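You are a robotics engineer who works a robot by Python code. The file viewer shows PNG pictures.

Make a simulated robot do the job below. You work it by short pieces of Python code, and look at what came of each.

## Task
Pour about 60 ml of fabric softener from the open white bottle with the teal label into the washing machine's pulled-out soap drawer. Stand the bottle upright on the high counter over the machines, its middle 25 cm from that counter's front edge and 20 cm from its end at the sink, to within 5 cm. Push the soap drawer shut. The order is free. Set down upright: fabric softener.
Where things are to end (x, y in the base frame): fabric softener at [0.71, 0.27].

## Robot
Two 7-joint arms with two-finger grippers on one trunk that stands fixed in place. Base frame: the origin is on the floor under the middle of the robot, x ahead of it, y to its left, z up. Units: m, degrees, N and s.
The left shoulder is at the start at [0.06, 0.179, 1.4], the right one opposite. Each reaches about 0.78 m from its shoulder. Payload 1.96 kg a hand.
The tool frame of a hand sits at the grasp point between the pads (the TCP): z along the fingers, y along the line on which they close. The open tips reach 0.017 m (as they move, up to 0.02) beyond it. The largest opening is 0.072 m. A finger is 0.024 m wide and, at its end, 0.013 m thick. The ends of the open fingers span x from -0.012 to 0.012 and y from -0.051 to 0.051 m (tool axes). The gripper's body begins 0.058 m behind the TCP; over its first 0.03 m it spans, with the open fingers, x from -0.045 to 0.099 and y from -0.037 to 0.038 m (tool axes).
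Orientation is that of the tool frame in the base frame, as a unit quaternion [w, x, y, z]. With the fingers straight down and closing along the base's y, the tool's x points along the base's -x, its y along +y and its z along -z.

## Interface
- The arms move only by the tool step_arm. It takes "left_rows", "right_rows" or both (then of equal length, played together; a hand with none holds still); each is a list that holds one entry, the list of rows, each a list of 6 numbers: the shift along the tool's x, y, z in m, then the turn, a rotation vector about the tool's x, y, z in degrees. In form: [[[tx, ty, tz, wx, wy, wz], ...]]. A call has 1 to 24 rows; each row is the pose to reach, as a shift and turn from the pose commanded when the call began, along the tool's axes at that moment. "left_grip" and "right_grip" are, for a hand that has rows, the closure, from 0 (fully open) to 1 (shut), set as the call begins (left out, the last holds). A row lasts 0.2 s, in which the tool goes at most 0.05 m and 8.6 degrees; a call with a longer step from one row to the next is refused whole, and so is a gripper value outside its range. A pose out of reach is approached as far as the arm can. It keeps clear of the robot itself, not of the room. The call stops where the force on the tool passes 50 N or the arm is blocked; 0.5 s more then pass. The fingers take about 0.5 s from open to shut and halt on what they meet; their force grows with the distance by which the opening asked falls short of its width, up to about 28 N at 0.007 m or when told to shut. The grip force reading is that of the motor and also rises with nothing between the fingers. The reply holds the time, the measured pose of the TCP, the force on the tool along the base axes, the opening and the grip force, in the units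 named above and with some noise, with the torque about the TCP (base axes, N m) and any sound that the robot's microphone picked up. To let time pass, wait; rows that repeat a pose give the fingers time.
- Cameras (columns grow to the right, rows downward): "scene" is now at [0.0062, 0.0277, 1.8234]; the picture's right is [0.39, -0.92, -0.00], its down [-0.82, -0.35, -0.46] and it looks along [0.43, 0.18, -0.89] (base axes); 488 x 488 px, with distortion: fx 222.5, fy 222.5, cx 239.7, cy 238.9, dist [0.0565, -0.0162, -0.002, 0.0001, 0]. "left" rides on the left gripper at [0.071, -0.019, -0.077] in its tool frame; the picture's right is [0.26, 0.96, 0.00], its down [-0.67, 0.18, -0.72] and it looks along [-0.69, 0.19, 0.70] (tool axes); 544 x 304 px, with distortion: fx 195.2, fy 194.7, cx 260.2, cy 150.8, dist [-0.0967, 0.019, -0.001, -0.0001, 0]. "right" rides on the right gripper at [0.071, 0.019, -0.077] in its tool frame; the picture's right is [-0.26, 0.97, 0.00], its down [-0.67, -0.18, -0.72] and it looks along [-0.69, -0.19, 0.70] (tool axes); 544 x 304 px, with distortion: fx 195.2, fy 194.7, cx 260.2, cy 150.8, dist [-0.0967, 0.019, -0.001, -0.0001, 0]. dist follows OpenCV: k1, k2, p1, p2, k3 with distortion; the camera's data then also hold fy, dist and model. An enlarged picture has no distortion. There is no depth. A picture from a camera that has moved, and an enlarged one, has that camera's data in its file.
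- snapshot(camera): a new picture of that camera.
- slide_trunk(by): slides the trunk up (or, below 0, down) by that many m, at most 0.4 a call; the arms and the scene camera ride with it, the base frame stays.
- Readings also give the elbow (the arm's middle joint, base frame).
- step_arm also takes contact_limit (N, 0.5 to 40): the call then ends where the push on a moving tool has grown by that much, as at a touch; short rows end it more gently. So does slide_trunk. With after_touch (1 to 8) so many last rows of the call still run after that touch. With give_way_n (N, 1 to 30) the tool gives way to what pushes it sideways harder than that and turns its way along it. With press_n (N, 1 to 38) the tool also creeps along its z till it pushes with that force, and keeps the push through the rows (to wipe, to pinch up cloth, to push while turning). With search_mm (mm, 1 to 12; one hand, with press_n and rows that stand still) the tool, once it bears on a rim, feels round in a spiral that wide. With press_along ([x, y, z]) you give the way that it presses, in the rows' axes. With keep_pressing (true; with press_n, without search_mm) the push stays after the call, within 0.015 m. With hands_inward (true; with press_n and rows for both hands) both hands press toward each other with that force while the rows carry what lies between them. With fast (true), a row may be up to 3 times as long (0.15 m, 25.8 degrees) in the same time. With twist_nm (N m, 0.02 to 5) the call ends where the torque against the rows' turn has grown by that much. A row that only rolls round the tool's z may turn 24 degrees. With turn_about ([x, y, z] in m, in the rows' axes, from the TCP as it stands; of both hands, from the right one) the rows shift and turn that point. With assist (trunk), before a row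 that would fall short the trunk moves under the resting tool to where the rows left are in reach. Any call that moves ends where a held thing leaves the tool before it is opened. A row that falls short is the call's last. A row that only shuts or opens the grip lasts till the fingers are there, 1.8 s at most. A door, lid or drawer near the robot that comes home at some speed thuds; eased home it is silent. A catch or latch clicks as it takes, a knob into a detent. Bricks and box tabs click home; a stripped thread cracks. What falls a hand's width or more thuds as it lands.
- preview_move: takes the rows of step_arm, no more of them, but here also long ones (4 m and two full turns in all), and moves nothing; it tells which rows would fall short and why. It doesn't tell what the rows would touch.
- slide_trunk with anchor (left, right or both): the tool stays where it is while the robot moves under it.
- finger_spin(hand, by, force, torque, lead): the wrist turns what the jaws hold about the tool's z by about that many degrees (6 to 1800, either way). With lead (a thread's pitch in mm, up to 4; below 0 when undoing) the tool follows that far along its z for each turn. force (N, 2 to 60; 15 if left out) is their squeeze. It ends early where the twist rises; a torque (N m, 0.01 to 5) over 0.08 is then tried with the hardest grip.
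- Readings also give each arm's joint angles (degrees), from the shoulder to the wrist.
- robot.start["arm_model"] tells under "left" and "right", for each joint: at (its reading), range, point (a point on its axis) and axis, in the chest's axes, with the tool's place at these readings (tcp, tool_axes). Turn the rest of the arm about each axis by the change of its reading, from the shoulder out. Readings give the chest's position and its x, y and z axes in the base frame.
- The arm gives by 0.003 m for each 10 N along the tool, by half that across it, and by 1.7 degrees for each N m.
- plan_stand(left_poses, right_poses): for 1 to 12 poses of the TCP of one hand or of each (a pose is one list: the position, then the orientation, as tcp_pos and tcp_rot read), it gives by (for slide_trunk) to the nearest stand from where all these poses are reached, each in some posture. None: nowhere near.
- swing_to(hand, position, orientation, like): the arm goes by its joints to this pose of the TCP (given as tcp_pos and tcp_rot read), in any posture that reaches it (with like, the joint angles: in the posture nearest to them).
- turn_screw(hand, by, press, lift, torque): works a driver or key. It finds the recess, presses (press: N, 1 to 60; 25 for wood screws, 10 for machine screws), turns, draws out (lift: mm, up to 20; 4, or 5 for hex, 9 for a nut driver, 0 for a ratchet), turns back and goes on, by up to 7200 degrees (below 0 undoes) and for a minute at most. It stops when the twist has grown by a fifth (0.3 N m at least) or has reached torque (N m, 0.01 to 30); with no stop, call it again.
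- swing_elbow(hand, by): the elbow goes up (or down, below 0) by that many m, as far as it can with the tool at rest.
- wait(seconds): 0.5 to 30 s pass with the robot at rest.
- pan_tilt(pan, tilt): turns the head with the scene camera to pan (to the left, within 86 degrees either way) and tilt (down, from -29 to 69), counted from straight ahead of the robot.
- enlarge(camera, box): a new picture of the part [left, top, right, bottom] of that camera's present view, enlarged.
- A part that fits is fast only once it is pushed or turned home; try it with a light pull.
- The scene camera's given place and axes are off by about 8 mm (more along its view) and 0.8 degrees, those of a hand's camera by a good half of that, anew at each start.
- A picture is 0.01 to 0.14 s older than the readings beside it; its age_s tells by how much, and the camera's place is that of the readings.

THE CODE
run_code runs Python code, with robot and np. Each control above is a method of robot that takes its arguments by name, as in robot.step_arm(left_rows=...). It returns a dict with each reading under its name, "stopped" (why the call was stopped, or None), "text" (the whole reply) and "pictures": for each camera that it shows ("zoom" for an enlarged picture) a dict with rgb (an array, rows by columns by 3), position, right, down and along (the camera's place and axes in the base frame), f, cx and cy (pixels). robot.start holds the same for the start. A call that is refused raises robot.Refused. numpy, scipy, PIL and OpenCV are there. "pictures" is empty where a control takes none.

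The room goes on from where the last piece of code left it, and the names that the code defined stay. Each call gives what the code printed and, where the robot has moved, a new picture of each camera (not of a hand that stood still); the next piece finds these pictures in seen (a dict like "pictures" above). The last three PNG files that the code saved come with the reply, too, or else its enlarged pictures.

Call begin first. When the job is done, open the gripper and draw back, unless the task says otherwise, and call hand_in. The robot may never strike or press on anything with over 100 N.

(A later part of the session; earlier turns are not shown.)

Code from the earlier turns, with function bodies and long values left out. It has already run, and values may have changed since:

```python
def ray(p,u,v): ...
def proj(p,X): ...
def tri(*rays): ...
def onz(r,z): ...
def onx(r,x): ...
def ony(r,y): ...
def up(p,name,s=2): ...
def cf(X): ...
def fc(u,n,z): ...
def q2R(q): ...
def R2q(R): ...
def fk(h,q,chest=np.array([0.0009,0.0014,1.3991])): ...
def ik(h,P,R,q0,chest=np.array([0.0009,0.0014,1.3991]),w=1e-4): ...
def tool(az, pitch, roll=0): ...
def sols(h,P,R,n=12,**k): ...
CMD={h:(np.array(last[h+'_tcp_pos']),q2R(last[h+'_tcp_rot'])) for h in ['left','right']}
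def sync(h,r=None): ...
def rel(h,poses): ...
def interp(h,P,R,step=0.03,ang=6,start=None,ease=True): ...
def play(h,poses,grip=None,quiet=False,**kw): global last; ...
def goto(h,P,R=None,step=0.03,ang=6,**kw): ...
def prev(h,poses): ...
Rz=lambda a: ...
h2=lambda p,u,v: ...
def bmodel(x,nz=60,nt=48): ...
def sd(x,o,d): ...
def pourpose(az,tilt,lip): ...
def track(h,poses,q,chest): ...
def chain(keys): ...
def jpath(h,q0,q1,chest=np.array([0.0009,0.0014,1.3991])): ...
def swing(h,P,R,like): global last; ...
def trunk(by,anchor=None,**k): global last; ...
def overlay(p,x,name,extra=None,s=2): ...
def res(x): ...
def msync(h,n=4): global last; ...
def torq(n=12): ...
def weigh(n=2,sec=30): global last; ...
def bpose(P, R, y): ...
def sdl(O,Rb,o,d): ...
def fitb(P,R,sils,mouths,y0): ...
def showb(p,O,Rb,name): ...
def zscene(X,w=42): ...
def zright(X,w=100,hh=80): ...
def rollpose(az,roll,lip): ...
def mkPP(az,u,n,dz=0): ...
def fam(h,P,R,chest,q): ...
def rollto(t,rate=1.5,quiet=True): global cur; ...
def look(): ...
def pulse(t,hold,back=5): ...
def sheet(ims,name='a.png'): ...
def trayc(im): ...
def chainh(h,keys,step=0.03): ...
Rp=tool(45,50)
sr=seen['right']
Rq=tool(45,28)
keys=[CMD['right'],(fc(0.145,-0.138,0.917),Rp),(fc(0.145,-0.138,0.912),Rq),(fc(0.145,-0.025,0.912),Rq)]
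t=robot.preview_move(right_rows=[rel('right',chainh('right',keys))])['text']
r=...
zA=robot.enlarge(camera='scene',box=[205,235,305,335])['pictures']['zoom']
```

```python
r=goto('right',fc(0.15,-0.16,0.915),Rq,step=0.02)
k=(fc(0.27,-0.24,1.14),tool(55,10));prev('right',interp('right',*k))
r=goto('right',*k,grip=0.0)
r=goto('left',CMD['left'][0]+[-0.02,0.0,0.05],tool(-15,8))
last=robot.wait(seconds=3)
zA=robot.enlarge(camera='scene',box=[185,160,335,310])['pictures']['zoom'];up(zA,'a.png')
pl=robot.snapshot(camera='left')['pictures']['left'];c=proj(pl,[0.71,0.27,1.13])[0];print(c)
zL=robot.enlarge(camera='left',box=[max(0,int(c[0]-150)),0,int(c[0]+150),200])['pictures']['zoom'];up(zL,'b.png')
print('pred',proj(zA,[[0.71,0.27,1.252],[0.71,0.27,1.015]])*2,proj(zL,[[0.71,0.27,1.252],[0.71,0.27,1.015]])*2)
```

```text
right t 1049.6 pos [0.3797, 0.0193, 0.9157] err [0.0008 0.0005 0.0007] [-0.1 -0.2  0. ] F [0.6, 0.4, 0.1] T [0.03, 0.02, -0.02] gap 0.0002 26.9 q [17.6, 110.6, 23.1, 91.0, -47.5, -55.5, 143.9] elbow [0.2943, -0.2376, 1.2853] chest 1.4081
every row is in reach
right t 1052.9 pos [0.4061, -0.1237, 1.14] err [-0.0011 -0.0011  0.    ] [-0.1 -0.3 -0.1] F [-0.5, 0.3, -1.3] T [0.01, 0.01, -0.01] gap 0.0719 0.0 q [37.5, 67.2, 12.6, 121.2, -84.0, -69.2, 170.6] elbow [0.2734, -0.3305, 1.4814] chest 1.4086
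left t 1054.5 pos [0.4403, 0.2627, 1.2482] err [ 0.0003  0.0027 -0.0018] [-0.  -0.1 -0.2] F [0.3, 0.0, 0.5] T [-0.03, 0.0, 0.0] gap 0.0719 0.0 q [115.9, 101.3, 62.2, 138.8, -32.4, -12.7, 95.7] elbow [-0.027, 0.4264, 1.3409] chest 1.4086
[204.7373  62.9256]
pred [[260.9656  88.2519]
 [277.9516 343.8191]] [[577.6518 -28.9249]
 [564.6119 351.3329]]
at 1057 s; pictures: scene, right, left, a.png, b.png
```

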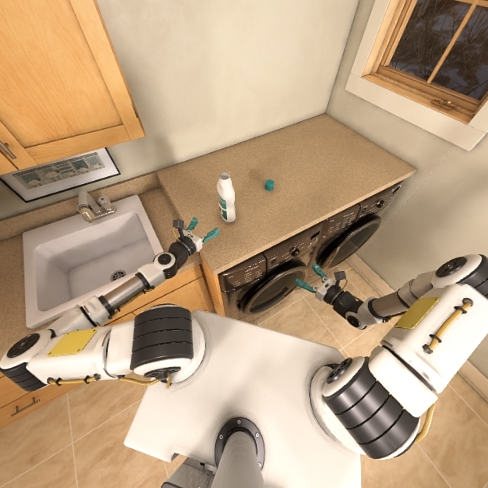

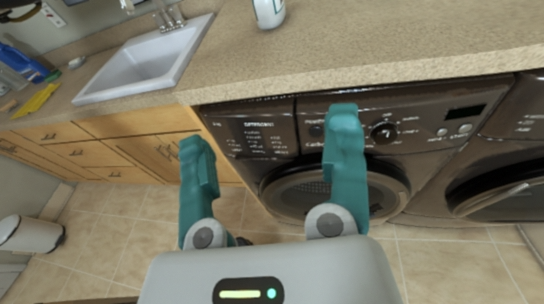

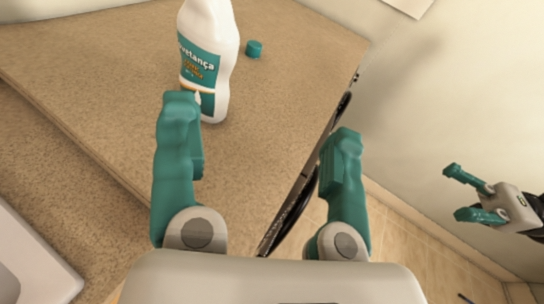

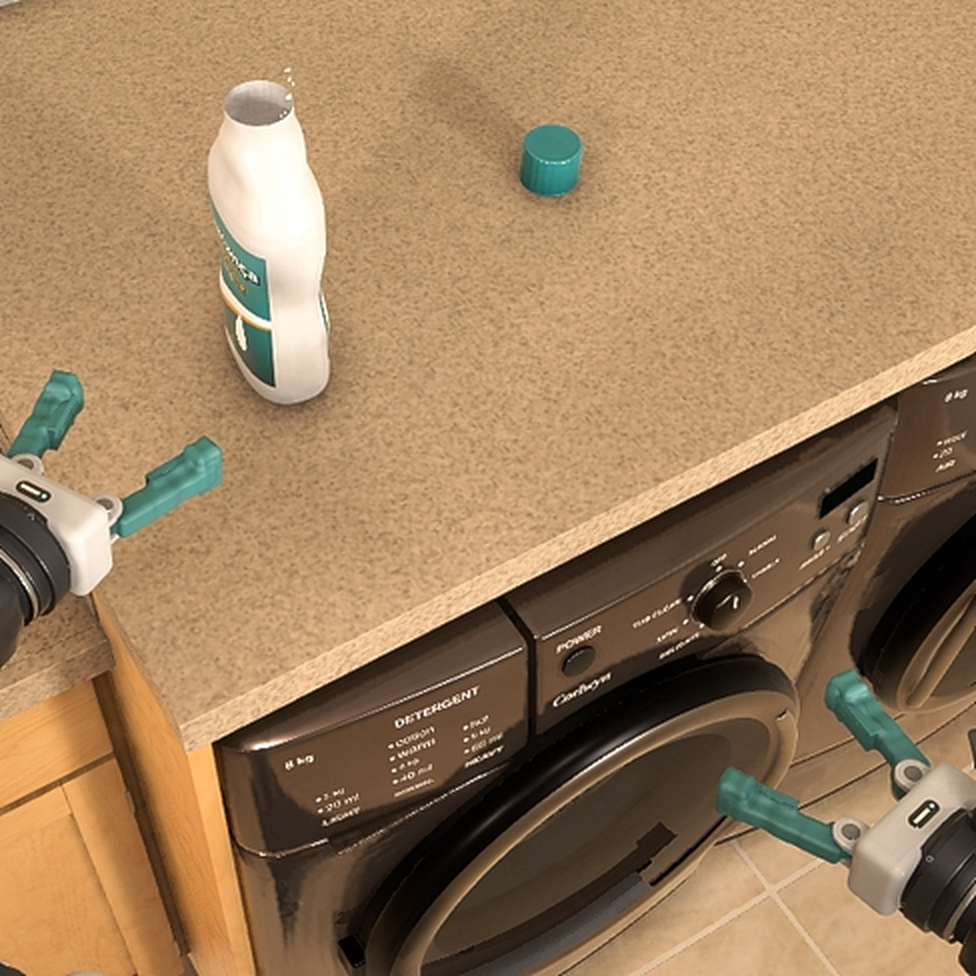

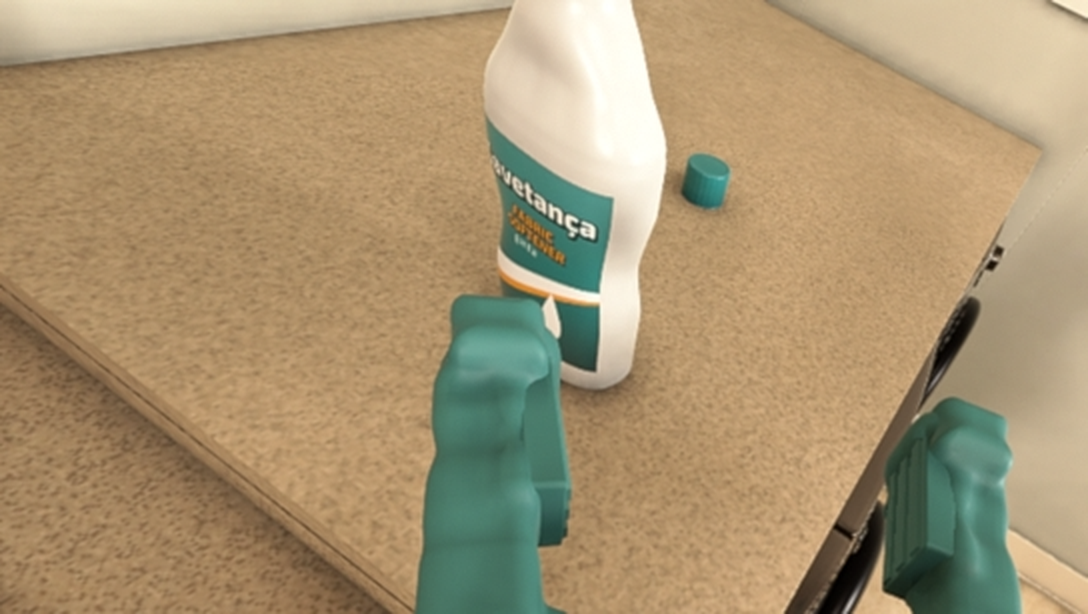

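Request:
hand_in()

```text
Handed in.
```

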